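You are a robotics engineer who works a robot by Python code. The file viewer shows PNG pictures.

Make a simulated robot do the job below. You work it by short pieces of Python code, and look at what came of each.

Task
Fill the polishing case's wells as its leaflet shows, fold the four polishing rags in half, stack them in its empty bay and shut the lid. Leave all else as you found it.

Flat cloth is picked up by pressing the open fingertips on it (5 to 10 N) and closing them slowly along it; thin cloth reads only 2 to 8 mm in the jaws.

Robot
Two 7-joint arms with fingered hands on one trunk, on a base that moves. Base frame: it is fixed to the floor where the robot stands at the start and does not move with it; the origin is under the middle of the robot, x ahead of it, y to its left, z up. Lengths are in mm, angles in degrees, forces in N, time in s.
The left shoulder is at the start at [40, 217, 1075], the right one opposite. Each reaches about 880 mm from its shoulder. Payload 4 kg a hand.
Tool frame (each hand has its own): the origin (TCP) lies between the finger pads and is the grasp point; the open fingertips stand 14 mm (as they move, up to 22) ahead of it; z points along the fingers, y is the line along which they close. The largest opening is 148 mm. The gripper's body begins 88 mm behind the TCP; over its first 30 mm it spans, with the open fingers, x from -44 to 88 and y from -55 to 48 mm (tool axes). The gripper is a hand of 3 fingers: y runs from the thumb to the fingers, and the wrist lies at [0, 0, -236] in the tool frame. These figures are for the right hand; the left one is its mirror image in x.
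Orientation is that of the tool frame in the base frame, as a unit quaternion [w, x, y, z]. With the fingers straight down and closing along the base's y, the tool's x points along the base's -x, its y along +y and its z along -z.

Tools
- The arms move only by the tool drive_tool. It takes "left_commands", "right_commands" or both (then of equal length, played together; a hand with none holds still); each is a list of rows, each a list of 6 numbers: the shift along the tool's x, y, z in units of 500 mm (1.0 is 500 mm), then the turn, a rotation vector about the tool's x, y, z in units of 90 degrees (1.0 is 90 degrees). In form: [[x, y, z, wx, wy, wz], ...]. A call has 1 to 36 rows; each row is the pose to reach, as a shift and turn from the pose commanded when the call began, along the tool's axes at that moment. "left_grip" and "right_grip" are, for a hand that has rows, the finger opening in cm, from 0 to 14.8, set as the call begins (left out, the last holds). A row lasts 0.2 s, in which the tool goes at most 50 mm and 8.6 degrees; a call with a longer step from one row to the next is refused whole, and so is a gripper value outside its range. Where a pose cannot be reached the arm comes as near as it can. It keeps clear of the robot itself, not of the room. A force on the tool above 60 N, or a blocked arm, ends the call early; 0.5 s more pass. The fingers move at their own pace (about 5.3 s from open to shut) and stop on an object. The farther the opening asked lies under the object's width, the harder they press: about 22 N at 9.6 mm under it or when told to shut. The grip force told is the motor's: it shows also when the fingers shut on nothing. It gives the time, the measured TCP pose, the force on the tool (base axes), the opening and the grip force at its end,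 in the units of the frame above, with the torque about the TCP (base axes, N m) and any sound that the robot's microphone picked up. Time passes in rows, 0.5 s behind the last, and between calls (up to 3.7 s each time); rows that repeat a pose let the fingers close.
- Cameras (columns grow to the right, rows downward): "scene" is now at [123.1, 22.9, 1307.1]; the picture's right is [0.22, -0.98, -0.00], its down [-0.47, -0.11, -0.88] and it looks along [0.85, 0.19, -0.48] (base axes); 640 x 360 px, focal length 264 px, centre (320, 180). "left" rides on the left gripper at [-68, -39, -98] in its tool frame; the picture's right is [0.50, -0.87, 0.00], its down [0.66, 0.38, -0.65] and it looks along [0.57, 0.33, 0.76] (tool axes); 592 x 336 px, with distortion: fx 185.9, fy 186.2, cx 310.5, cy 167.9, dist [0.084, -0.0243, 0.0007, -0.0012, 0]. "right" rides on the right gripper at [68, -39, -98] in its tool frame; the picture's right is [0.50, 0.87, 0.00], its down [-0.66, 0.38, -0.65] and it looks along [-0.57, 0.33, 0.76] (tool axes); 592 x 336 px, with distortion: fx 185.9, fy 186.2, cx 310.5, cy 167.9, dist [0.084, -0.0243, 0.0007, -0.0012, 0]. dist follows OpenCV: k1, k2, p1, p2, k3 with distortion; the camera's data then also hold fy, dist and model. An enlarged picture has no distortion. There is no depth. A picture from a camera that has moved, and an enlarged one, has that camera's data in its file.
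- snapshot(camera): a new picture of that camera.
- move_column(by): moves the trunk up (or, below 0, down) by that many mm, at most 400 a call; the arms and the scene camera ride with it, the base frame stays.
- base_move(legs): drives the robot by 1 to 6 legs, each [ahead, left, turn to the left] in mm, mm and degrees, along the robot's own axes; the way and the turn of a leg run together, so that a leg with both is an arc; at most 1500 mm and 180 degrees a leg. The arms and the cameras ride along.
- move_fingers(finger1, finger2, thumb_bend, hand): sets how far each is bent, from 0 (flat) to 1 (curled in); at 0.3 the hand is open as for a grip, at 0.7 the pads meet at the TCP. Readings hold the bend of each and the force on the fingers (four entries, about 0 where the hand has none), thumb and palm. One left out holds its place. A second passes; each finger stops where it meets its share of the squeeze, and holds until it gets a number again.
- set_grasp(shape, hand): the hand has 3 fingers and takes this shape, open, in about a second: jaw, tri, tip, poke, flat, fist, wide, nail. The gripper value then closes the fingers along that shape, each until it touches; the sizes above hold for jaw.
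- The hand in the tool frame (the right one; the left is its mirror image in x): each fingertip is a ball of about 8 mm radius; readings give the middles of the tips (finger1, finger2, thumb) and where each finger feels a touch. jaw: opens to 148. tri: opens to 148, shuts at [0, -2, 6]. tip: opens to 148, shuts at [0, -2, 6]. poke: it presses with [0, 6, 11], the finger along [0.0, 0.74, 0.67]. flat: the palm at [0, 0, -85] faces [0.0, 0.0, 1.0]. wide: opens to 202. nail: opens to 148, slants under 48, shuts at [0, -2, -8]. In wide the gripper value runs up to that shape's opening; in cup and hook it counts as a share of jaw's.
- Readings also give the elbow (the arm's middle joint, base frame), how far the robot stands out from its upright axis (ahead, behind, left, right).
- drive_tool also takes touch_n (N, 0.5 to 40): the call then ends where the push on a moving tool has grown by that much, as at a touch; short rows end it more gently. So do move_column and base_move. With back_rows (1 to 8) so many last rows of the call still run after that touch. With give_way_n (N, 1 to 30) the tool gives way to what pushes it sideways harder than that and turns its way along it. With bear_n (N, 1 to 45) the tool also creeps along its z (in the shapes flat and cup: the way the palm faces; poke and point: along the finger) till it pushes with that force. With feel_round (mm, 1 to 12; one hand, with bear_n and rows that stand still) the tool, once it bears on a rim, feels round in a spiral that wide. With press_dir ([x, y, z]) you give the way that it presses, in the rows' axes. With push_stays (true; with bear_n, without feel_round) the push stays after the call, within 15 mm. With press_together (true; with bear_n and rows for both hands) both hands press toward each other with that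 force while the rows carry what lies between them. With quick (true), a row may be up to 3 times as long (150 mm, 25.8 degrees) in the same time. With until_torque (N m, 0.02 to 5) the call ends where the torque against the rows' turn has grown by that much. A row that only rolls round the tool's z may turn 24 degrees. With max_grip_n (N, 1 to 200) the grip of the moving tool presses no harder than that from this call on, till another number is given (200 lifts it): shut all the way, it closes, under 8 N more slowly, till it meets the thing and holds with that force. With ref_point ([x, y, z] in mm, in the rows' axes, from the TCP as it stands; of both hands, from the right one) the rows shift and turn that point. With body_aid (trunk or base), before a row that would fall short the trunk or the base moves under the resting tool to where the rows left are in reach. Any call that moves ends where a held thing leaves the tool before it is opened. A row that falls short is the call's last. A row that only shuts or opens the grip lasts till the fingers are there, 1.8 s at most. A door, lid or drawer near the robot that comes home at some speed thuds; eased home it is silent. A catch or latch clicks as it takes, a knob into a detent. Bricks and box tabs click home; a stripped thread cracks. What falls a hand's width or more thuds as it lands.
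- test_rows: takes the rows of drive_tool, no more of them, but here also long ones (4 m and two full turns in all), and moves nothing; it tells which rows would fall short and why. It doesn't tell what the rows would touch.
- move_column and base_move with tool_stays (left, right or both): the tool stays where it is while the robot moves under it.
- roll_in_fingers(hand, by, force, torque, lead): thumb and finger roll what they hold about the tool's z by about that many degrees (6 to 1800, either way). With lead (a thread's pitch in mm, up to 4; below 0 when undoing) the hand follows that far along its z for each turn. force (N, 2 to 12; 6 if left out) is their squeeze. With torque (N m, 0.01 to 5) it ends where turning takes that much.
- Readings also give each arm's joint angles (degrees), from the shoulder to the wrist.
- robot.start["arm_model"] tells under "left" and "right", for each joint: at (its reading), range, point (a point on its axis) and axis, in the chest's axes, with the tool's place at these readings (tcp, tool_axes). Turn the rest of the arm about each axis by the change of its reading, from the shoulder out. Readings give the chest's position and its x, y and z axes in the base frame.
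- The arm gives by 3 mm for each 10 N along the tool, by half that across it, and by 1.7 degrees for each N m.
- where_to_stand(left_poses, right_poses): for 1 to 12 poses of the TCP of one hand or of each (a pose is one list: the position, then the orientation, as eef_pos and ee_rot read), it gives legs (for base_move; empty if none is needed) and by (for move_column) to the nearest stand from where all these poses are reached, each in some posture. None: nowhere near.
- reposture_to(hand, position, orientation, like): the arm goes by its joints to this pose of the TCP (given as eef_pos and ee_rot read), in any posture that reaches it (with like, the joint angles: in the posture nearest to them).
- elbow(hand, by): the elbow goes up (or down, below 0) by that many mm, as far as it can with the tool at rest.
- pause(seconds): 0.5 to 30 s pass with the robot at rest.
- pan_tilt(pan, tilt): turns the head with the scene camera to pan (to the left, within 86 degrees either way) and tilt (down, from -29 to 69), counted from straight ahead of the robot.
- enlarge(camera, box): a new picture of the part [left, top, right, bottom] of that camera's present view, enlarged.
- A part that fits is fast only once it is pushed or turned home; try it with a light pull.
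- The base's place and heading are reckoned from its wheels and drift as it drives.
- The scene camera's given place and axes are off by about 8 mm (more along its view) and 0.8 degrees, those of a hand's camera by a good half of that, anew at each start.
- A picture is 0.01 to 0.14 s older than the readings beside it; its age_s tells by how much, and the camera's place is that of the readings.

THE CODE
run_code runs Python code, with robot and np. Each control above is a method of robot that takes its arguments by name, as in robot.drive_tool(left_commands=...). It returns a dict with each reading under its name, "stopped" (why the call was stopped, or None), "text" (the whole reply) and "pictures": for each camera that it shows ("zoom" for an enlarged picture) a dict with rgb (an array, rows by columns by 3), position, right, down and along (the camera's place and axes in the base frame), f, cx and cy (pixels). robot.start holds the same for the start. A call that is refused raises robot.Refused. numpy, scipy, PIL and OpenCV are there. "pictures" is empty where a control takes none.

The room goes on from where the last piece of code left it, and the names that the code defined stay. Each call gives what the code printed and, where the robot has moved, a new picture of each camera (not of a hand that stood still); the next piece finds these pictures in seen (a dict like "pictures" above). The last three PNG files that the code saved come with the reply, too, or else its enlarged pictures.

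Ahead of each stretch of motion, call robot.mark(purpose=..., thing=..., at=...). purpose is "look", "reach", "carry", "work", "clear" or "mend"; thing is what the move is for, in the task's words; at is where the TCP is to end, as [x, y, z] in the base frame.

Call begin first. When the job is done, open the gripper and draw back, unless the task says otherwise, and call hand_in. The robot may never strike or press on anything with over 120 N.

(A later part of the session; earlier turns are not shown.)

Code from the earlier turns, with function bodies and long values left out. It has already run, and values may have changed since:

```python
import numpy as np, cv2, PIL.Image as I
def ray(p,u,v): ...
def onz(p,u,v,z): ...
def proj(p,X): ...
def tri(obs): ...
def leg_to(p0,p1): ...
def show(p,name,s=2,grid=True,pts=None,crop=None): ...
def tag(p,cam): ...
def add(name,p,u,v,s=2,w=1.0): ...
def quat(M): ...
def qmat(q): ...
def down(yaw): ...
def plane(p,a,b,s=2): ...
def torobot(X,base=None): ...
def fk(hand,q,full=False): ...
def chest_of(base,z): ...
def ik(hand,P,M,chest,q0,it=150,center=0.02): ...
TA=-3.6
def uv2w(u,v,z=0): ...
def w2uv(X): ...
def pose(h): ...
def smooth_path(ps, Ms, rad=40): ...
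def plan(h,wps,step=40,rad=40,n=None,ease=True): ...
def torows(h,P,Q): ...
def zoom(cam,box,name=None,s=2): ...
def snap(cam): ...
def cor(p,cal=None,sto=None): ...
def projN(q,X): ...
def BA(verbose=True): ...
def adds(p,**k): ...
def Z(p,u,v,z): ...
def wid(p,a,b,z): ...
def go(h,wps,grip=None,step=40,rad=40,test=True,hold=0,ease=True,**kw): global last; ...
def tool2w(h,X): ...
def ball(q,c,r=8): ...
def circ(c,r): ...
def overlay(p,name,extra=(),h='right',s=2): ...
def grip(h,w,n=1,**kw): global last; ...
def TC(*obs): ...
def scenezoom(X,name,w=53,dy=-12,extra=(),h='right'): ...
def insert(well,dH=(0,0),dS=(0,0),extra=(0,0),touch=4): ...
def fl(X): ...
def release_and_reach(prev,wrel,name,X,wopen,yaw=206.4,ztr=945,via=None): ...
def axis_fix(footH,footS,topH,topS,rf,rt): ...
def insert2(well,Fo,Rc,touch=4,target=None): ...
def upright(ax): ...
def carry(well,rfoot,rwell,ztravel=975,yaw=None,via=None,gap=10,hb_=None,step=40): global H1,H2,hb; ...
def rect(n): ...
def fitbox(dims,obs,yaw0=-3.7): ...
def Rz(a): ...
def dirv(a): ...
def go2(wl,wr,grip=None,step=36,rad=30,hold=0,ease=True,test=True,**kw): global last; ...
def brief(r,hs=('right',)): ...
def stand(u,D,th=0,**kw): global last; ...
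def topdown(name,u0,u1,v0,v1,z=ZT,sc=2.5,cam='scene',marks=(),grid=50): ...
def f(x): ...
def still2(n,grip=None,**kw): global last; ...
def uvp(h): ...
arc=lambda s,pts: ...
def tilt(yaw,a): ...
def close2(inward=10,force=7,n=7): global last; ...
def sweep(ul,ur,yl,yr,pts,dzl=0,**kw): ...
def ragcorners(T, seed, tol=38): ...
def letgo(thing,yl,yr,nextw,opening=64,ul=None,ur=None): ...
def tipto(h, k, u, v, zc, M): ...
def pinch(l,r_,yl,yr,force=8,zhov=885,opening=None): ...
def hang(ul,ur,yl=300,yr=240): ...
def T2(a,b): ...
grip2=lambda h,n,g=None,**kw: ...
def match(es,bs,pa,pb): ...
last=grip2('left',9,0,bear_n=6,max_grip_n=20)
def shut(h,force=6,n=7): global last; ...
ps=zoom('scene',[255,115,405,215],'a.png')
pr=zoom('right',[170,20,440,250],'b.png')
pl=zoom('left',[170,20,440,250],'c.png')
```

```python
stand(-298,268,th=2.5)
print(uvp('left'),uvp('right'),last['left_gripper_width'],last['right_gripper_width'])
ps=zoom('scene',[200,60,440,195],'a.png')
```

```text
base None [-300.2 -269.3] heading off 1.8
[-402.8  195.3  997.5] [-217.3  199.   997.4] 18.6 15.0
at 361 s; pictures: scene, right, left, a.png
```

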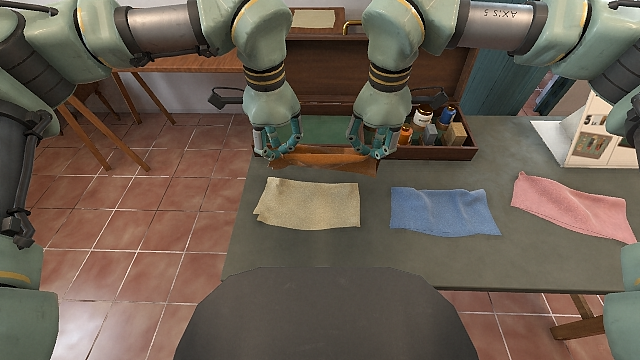

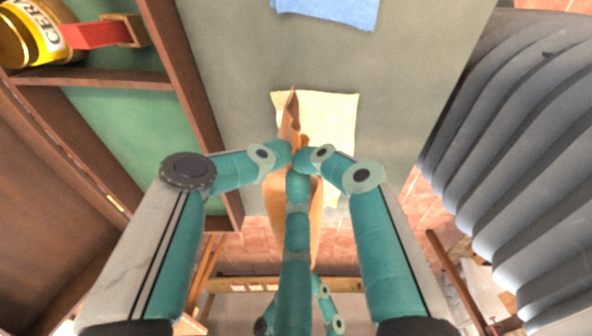

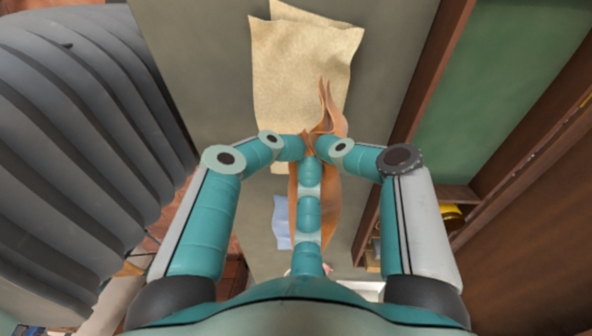

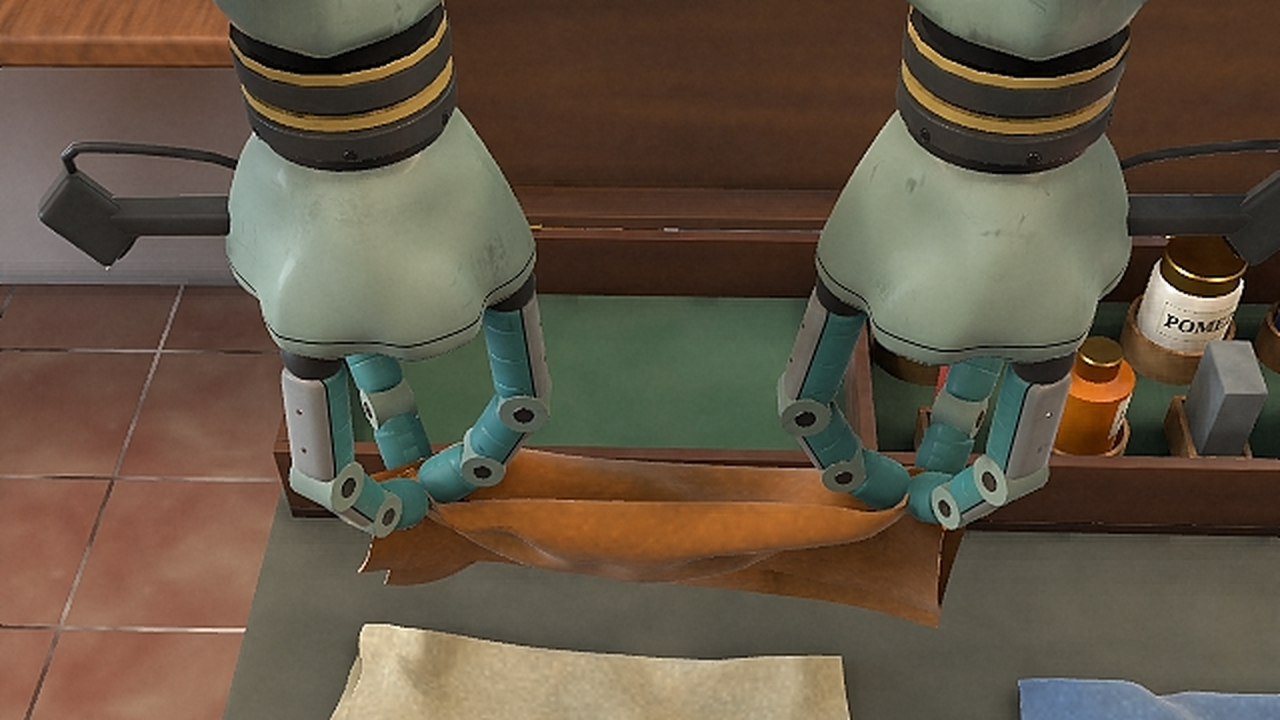

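```python
f=lambda p,x,y,z: np.round(w2uv(Z(p,x,y,z)),1)
print('front-left top',f(ps,274,450,867),'foot',f(ps,291,517,818),'front top outer',f(ps,700,463,867),'inner',f(ps,700,451,867),'divider',f(ps,862,452,867),f(ps,876,452,867),'back foot',f(ps,700,298,826.5),'back top',f(ps,700,238,867))
pl=zoom('left',[330,0,592,250],'c.png'); pr=zoom('right',[0,0,290,250],'b.png')
for h,uu,y in (('left',-451,300),('right',-266,240)):
    print(h,'camera',np.round(w2uv(uv2w(uu,484,856)+tilt(y,25)@np.array([68 if h=='right' else -68,-39,-98]))))
```

```text
front-left top [-516.6  337.3  867. ] foot [-518.   336.2  818. ] front top outer [-300.2  333.3  867. ] inner [-300.3  341.7  867. ] divider [-218.8  343.   867. ] [-211.7  343.1  867. ] back foot [-301.2  511.9  826.5] back top [-302.1  515.6  867. ]
left camera [-529.  442.  945.]
right camera [-188.  442.  945.]
at 361 s; pictures: c.png, b.png
```

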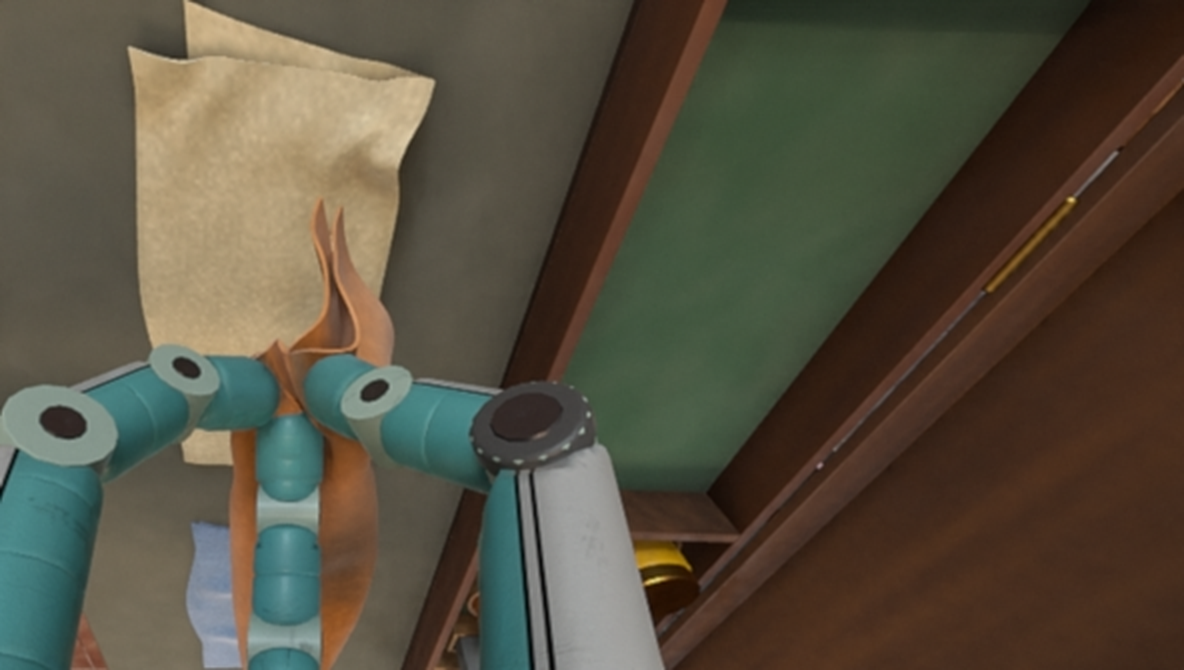

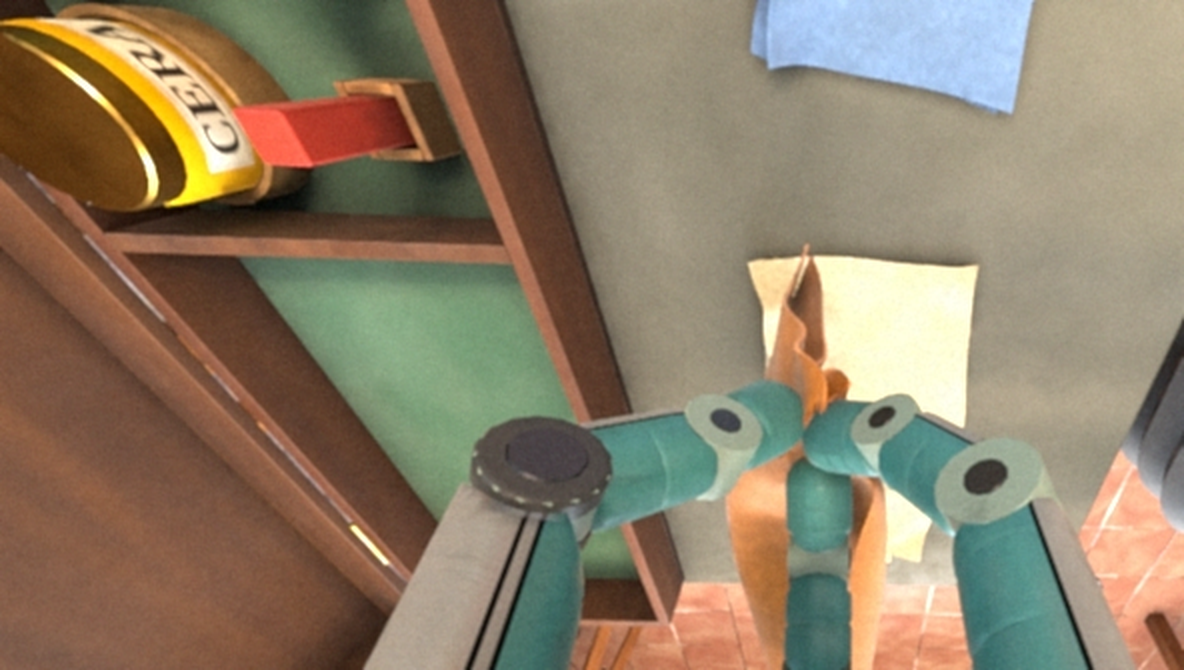

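```python
def bay(ul,ur,zend,yl=300,yr=240,vend=476,**kw):
    dz=zend-855
    pts=[(285,978,6),(345,925,14),(400,888+dz*.6,20),(440,869+dz*.9,23),(vend,zend,24)]
    return sweep(ul,ur,yl,yr,pts,step=24,rad=25,**kw)
bay(-449,-263.5,855)
ps=zoom('scene',[200,70,440,205],'a.png'); pl=zoom('left',[120,20,470,260],'c.png'); pr=zoom('right',[140,20,490,260],'b.png')
```

```text
t 365.7 stopped: None []
  left uv [-448.7  476.5  855. ] F [0.9, -0.1, 0.0] w 18.6 gf 19.8 ff [0.1, 0.0, 0.0, 0.0, 0.1, 0.0] 
    tips [[-9.4, 4.6, 3.1], [4.3, 1.2, 2.4], [-0.4, -15.2, 3.1]] q [82.0, 11.0, -91.0, 44.0, -128.0, 73.0, 46.0] chest z 1164.9
  right uv [-262.9  476.5  855.6] F [-0.6, -1.4, -0.8] w 15.0 gf 19.8 ff [0.0, 0.1, 0.0, 0.0, 0.1, 0.0] 
    tips [[2.1, 3.3, 3.0], [-11.8, 6.3, 2.4], [-0.1, -12.2, 4.7]] q [82.0, 2.0, -93.0, 38.0, -130.0, 75.0, 53.0] chest z 1164.9
at 366 s; pictures: scene, right, left, a.png, c.png, b.png
```

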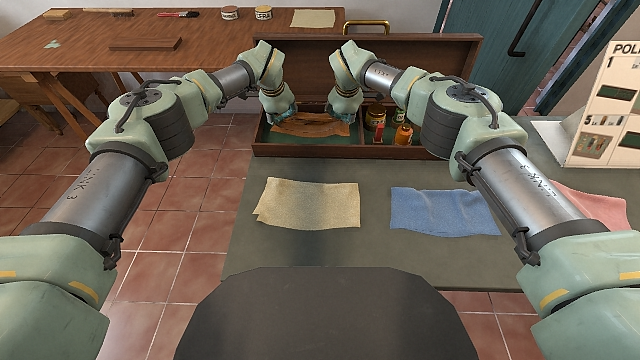

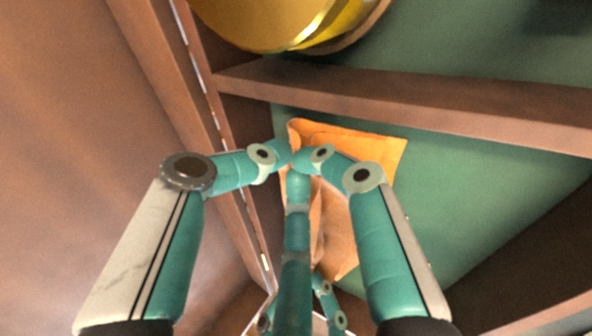

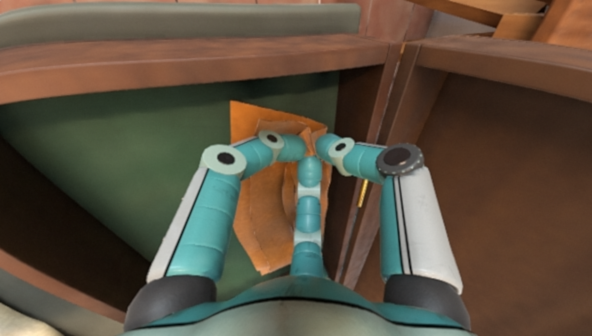

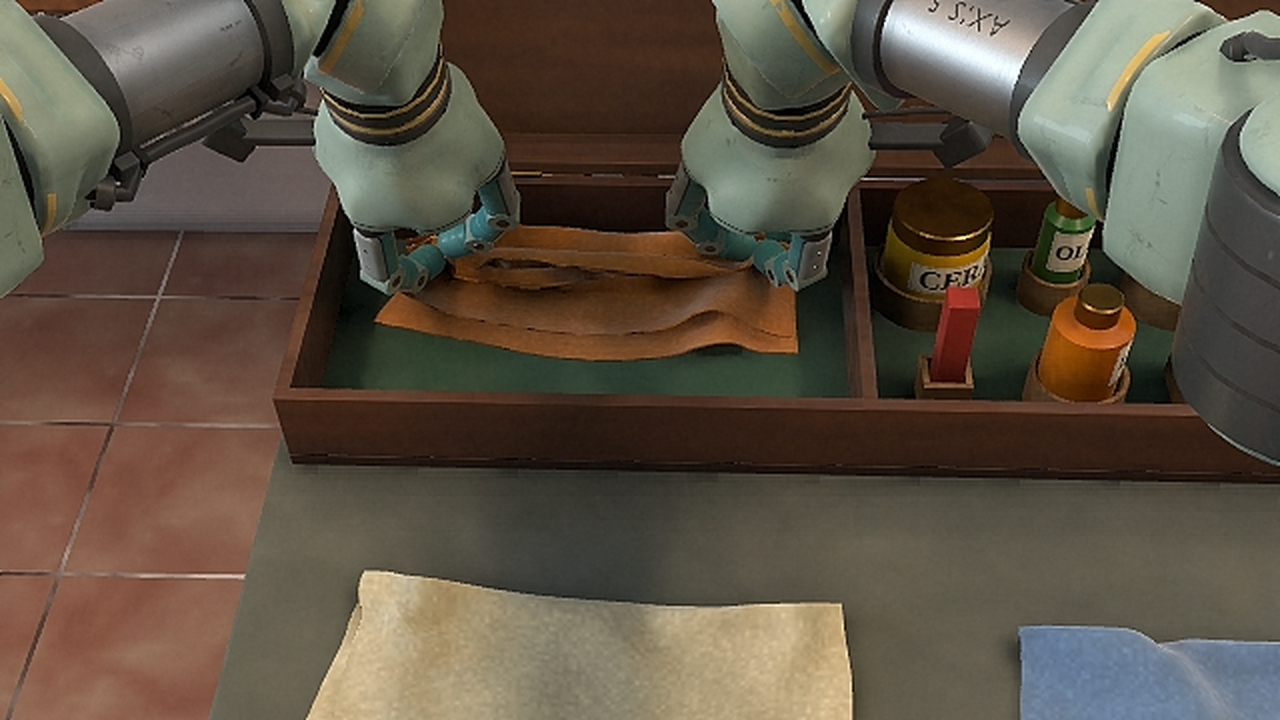

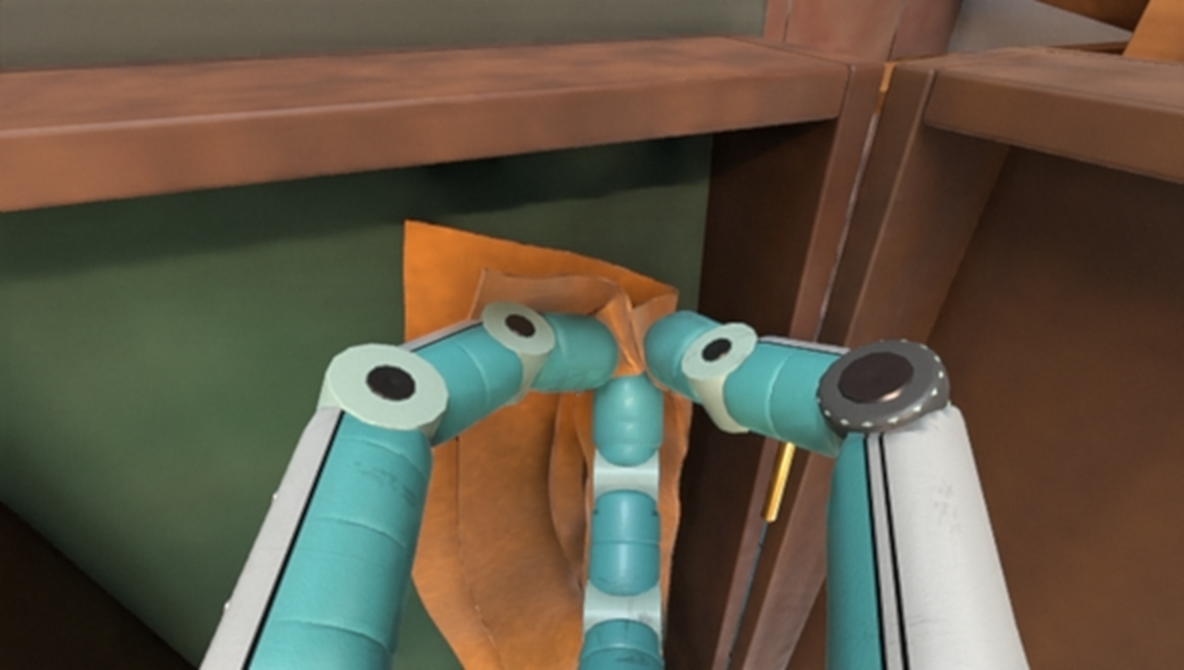

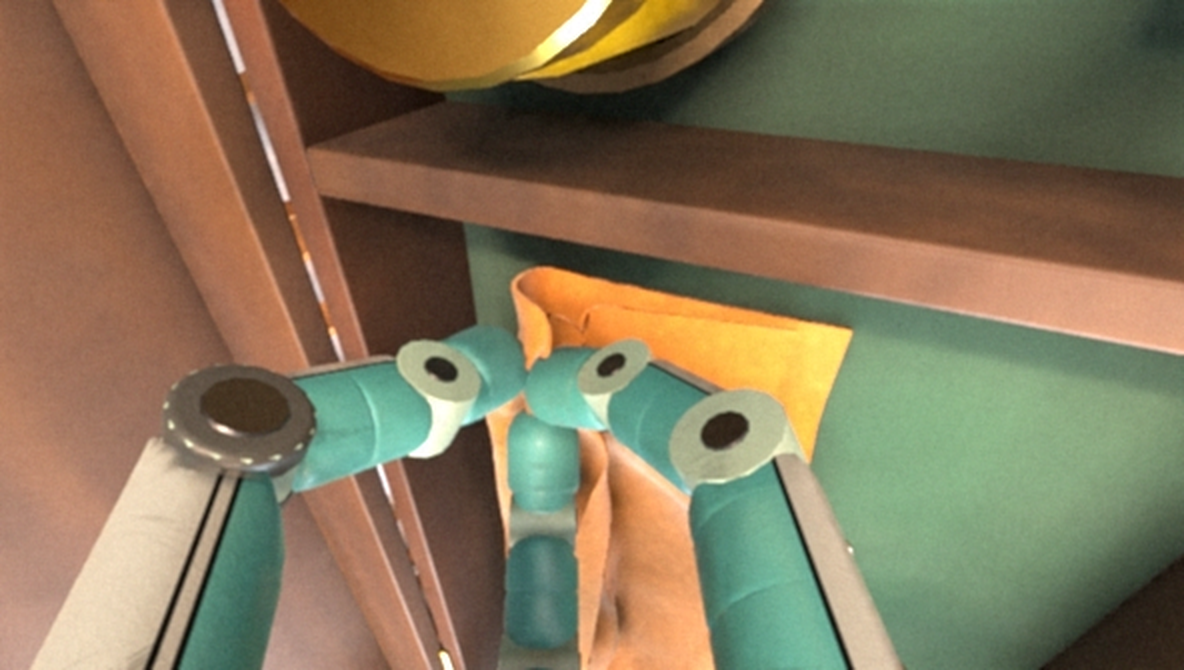

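```python
print('bottom L',f(ps,375,322,828),'mid',f(ps,600,360,828),'R',f(ps,797,352,828),'top mid',f(ps,600,337,831))
print('L',T2((ps,375,322),(pl,405,220)),'R',T2((ps,797,352),(pr,852,329)))
print('top L',f(pl,483,268,833),'crease L',f(pl,678,290,833),'crease R',f(pr,520,272,835),'wall',f(pl,705,200,826.5),f(pr,468,250,826.5))
ps2=zoom('scene',[262,95,362,151],'a.png')
```

```text
bottom L [-486.4  437.4  828. ] mid [-356.   409.2  828. ] R [-246.3  418.1  828. ] top mid [-356.7  424.6  831. ]
L (array([-486. ,  438.4,  827.7]), ([0.7, 0.7],)) R (array([-245.9,  418.5,  827.3]), ([0.4, 0.4],))
top L [-474.2  452.2  833. ] crease L [-457.9  502.7  833. ] crease R [-243.9  491.8  835. ] wall [-478.8  512.7  826.5] [-245.5  512.1  826.5]
at 366 s; pictures: a.png
```

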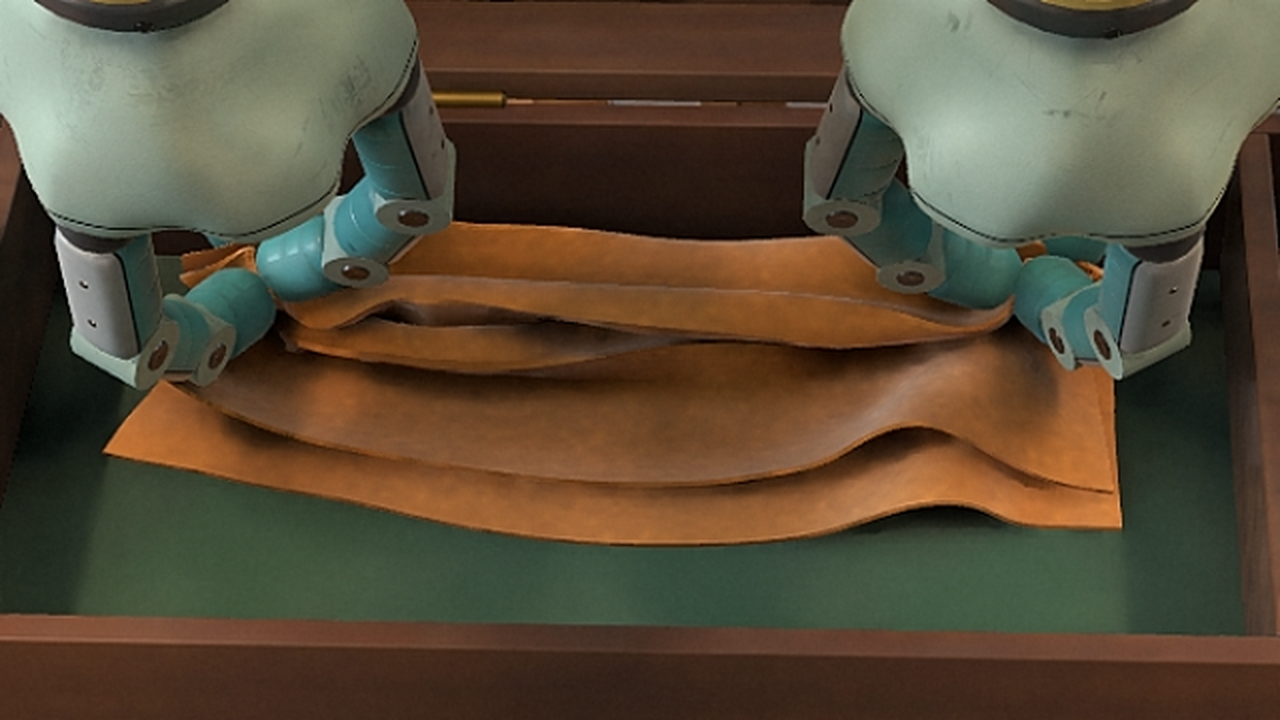

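```python
robot.mark(purpose="mend", thing="folded orange rag", at=fl(uv2w(-263,400,853)))
sweep(-449,-263.5,300,240,[(470,905,25),(480,945,27),(500,958,30)],step=22,rad=20,hold=1)
ps=zoom('scene',[250,70,380,143],'a.png'); pl=zoom('left',[170,20,470,260],'c.png'); pr=zoom('right',[140,20,440,260],'b.png')
```

```text
t 367.6 stopped: None []
  left uv [-449.2  499.3  958.9] F [0.2, -0.1, -0.8] w 18.6 gf 20.4 ff [0.0, 0.0, 0.0, 0.1, 0.1, 0.0] 
    tips [[-9.4, 4.6, 3.1], [4.3, 1.2, 2.4], [-0.4, -15.2, 3.1]] q [91.0, 12.0, -91.0, 48.0, -129.0, 77.0, 46.0] chest z 1164.9
  right uv [-264.2  499.5  957.5] F [-0.5, -2.2, -1.8] w 15.0 gf 20.0 ff [0.0, 0.0, 0.0, 0.1, 0.1, 0.1] 
    tips [[2.1, 3.3, 3.0], [-11.8, 6.3, 2.4], [-0.1, -12.2, 4.7]] q [91.0, 3.0, -93.0, 42.0, -130.0, 78.0, 53.0] chest z 1164.9
at 368 s; pictures: scene, right, left, a.png, c.png, b.png
```

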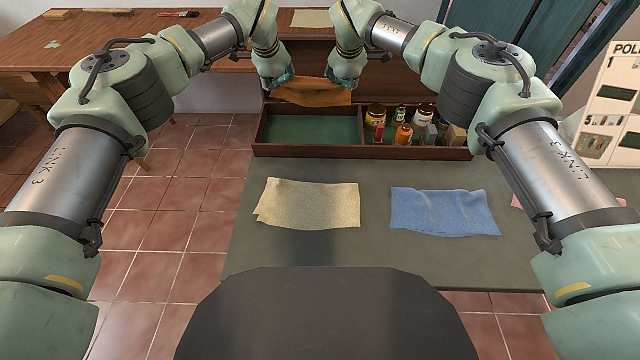

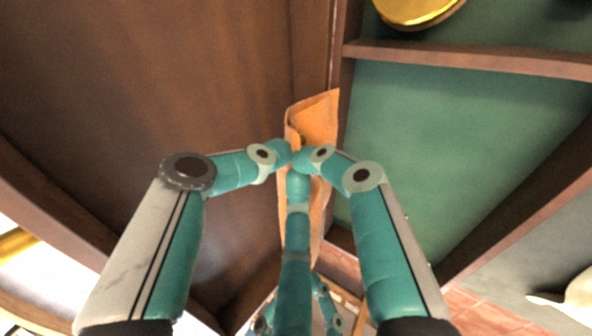

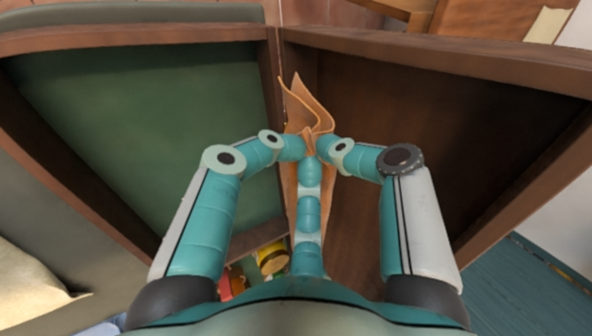

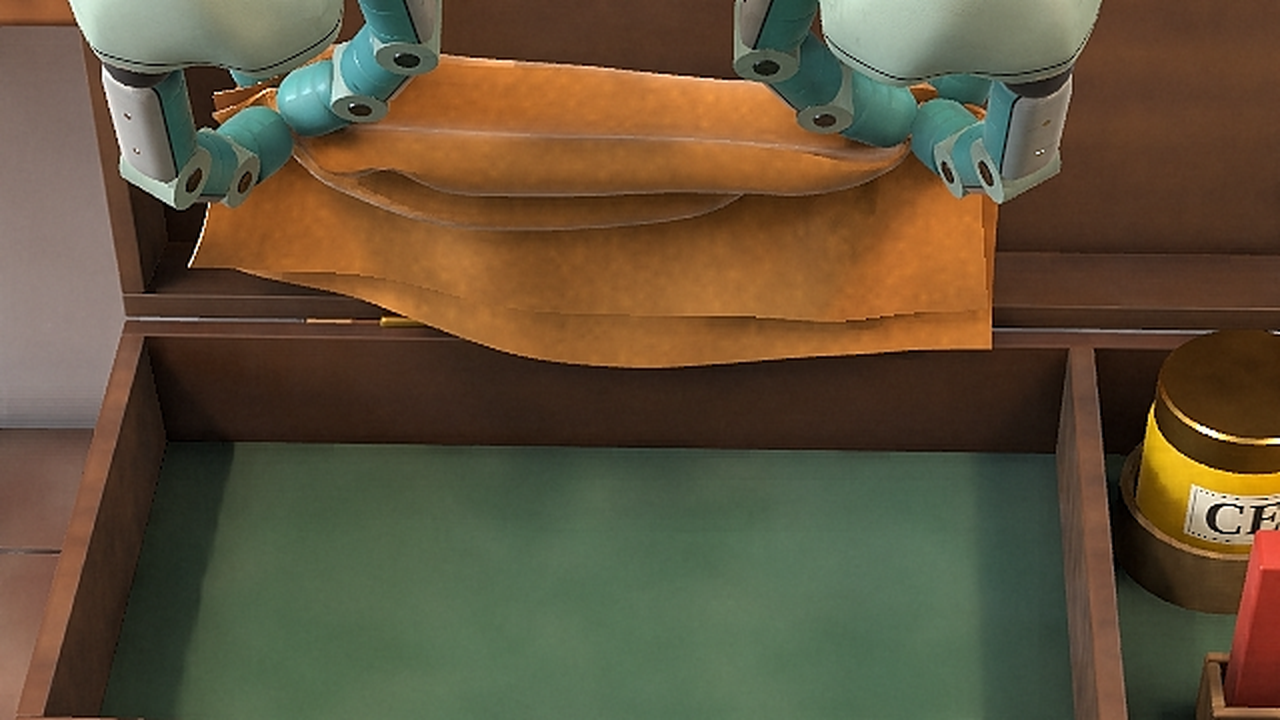

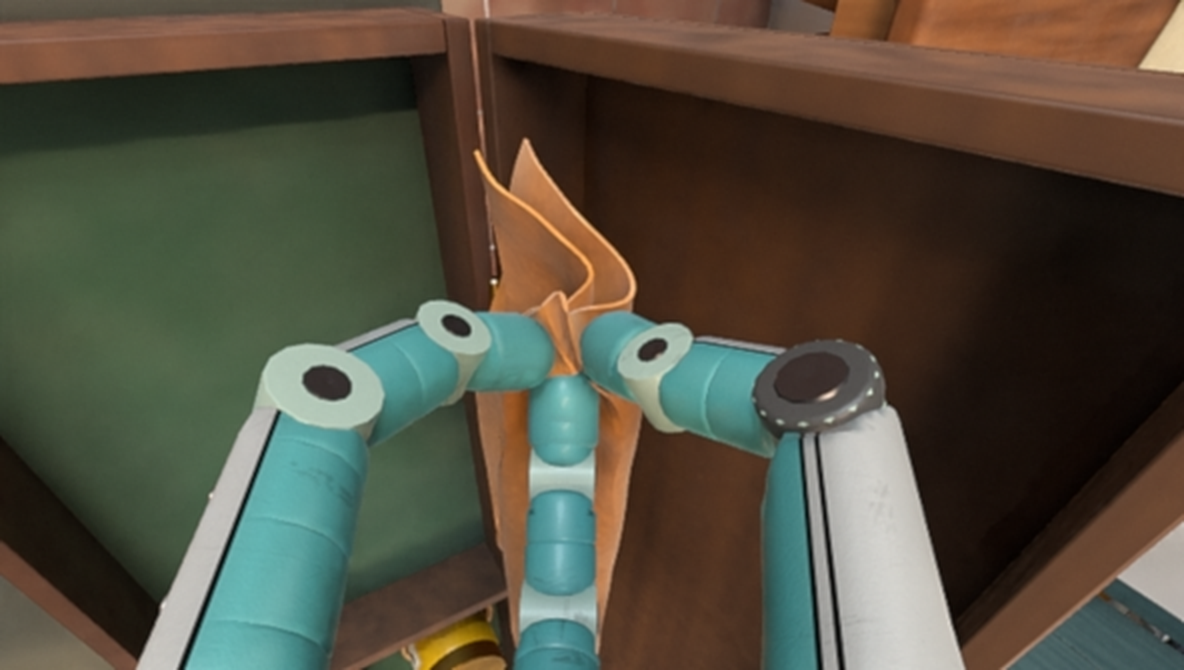

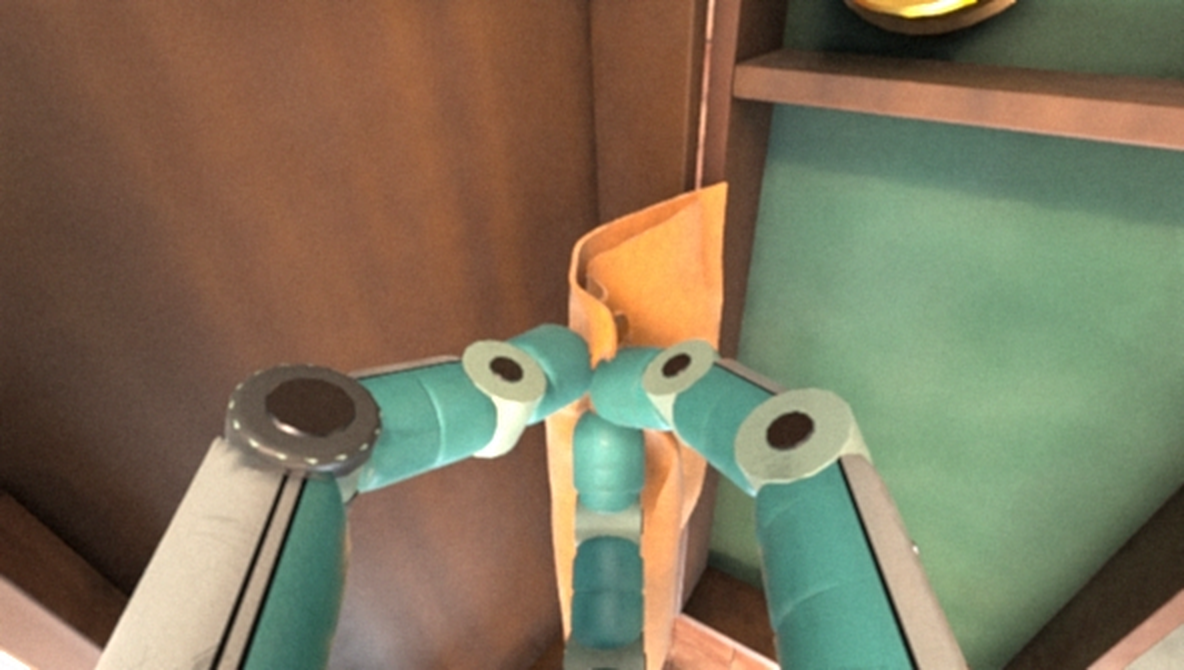

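```python
print('R back',T2((ps,992,349),(pr,726,182)),'R front',T2((ps,981,312),(pr,698,190)))
print('L front',T2((ps,189,267),(pl,476,151)))
for z in (850,855,860,865): print(z,f(ps,640,368,z))
```

```text
R back (array([-242.6,  511.5,  868.2]), ([0.3, 0.3],)) R front (array([-245.3,  518.4,  875.7]), ([1.0, 1.0],))
L front (array([-488.1,  507.1,  898.3]), ([1.0, 1.0],))
850 [-353.3  523.4  850. ]
855 [-352.9  516.9  855. ]
860 [-352.4  510.3  860. ]
865 [-352.   503.7  865. ]
at 368 s; pictures: none, as the robot has not moved
```

```python
sweep(-449,-263.5,300,240,[(492,935,29),(486,921,28),(445,916,22),(422,895,16)],step=18,rad=10)
ps=zoom('scene',[250,80,380,153],'a.png'); pl=zoom('left',[170,20,470,260],'c.png'); pr=zoom('right',[140,20,440,260],'b.png')
```

```text
t 371.1 stopped: None []
  left uv [-448.8  422.   894.5] F [0.2, 0.3, 0.3] w 18.2 gf 20.0 ff [0.0, 0.0, 0.0, 0.0, 0.1, 0.1] 
    tips [[-9.4, 4.6, 3.1], [4.3, 1.2, 2.4], [-0.4, -15.2, 3.1]] q [88.0, 17.0, -94.0, 60.0, -126.0, 86.0, 48.0] chest z 1164.9
  right uv [-263.3  422.4  894.9] F [-0.4, -0.4, -0.2] w 14.9 gf 19.8 ff [0.0, 0.0, 0.0, 0.1, 0.0, 0.0] 
    tips [[2.1, 3.3, 3.0], [-11.8, 6.3, 2.4], [-0.1, -12.2, 4.7]] q [88.0, 8.0, -96.0, 54.0, -126.0, 88.0, 55.0] chest z 1164.9
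at 371 s; pictures: scene, right, left, a.png, c.png, b.png
```

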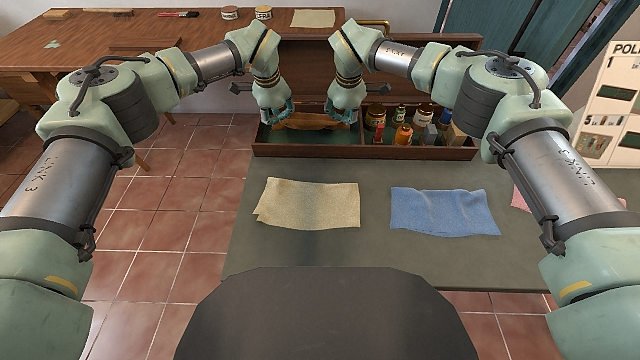

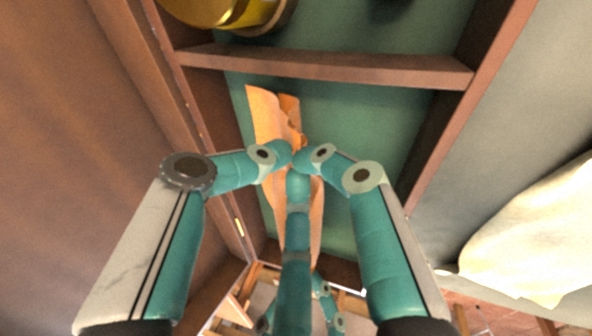

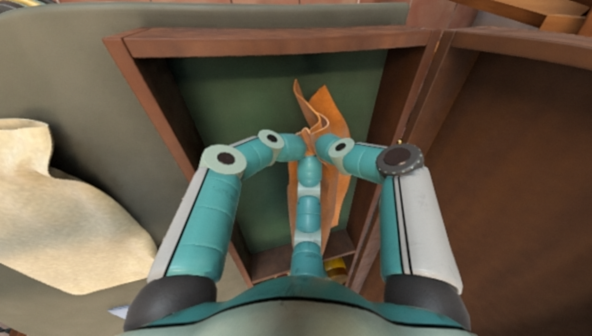

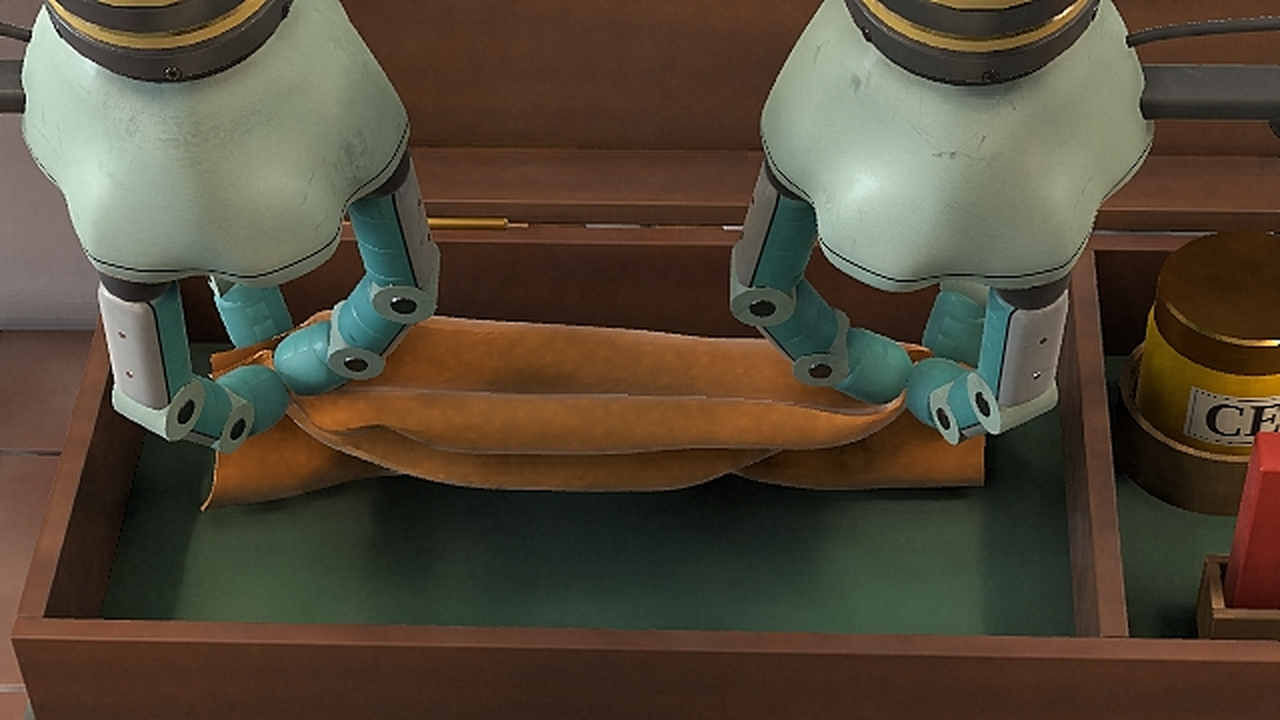

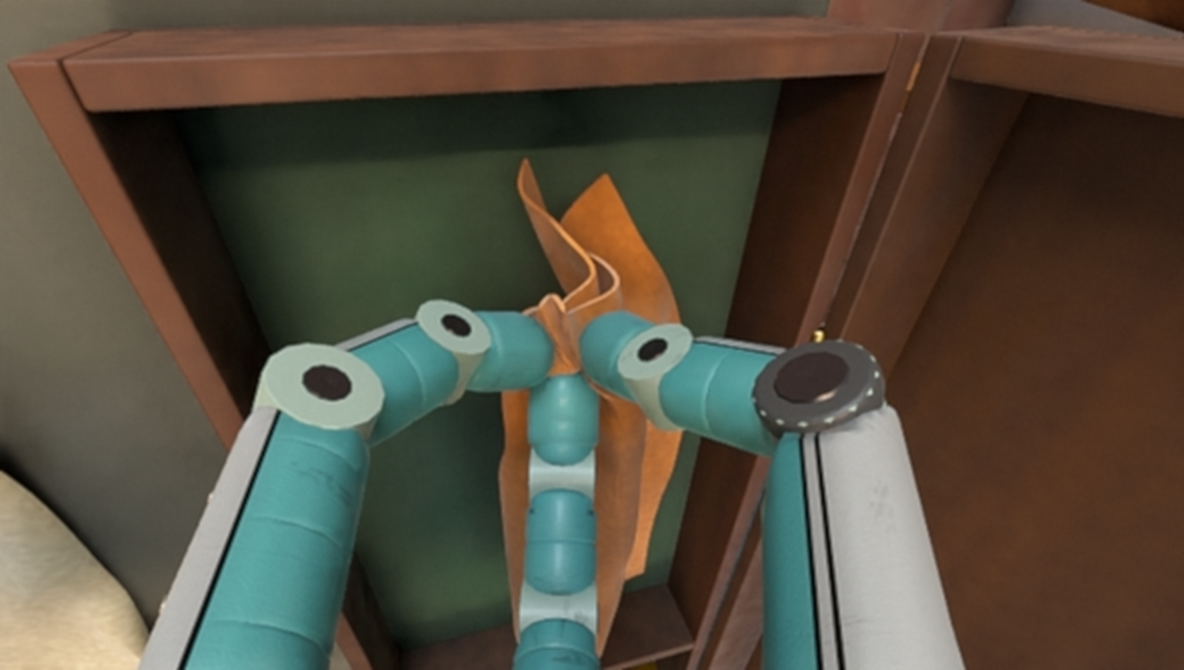

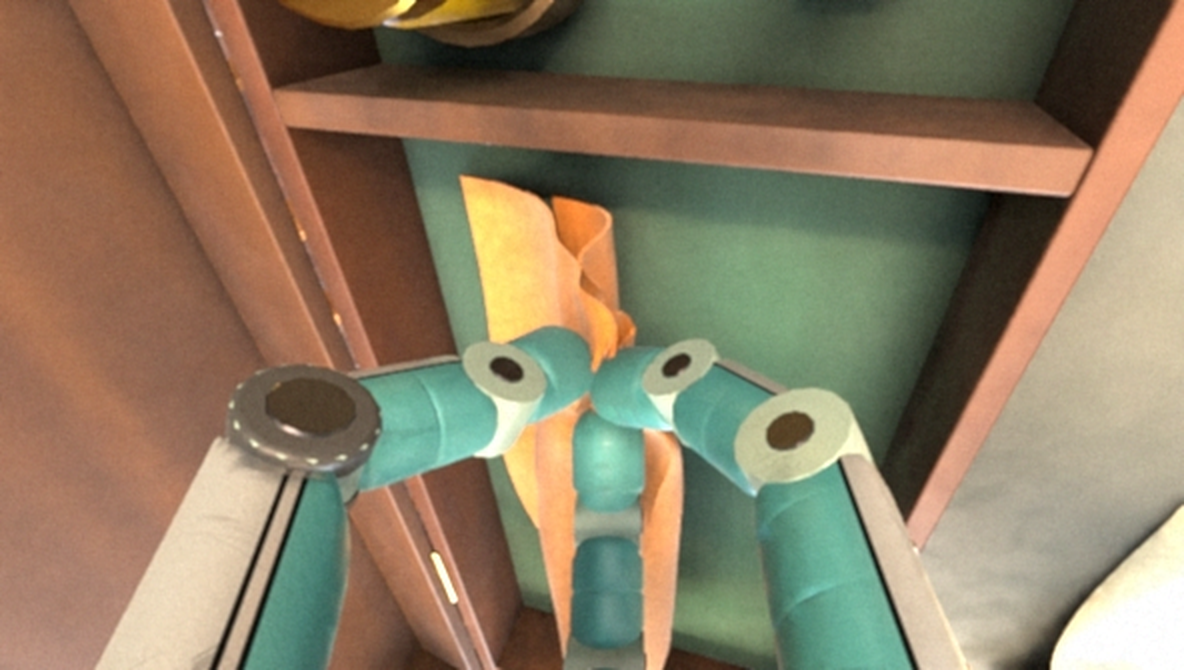

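```python
go2([(uv2w(-449,v,z),tilt(300,a)) for v,z,a in [(398,889,10),(392,872,6),(394,853,3)]],[(uv2w(-263.5,v,z),tilt(240,a)) for v,z,a in [(406,880,12),(399,866,8),(398,853,6)]],step=14,rad=10)
ps=zoom('scene',[250,85,380,158],'a.png'); pl=zoom('left',[170,20,470,260],'c.png'); pr=zoom('right',[140,20,440,260],'b.png')
```

```text
t 373.1 stopped: None []
  left uv [-449.   394.5  852.9] F [0.1, 0.1, 0.4] w 18.2 gf 21.1 ff [0.1, 0.0, 0.0, 0.0, 0.0, 0.1] 
    tips [[-9.4, 4.6, 3.1], [4.3, 1.2, 2.4], [-0.4, -15.2, 3.1]] q [85.0, 11.0, -96.0, 44.0, -118.0, 94.0, 34.0] chest z 1165.0
  right uv [-263.8  398.3  853.1] F [-0.2, -0.6, -0.1] w 14.9 gf 20.5 ff [0.0, 0.1, 0.0, 0.0, 0.0, 0.1] 
    tips [[2.1, 3.3, 3.0], [-11.8, 6.3, 2.4], [-0.1, -12.2, 4.7]] q [85.0, 4.0, -96.0, 45.0, -120.0, 92.0, 46.0] chest z 1165.0
at 373 s; pictures: scene, right, left, a.png, c.png, b.png
```

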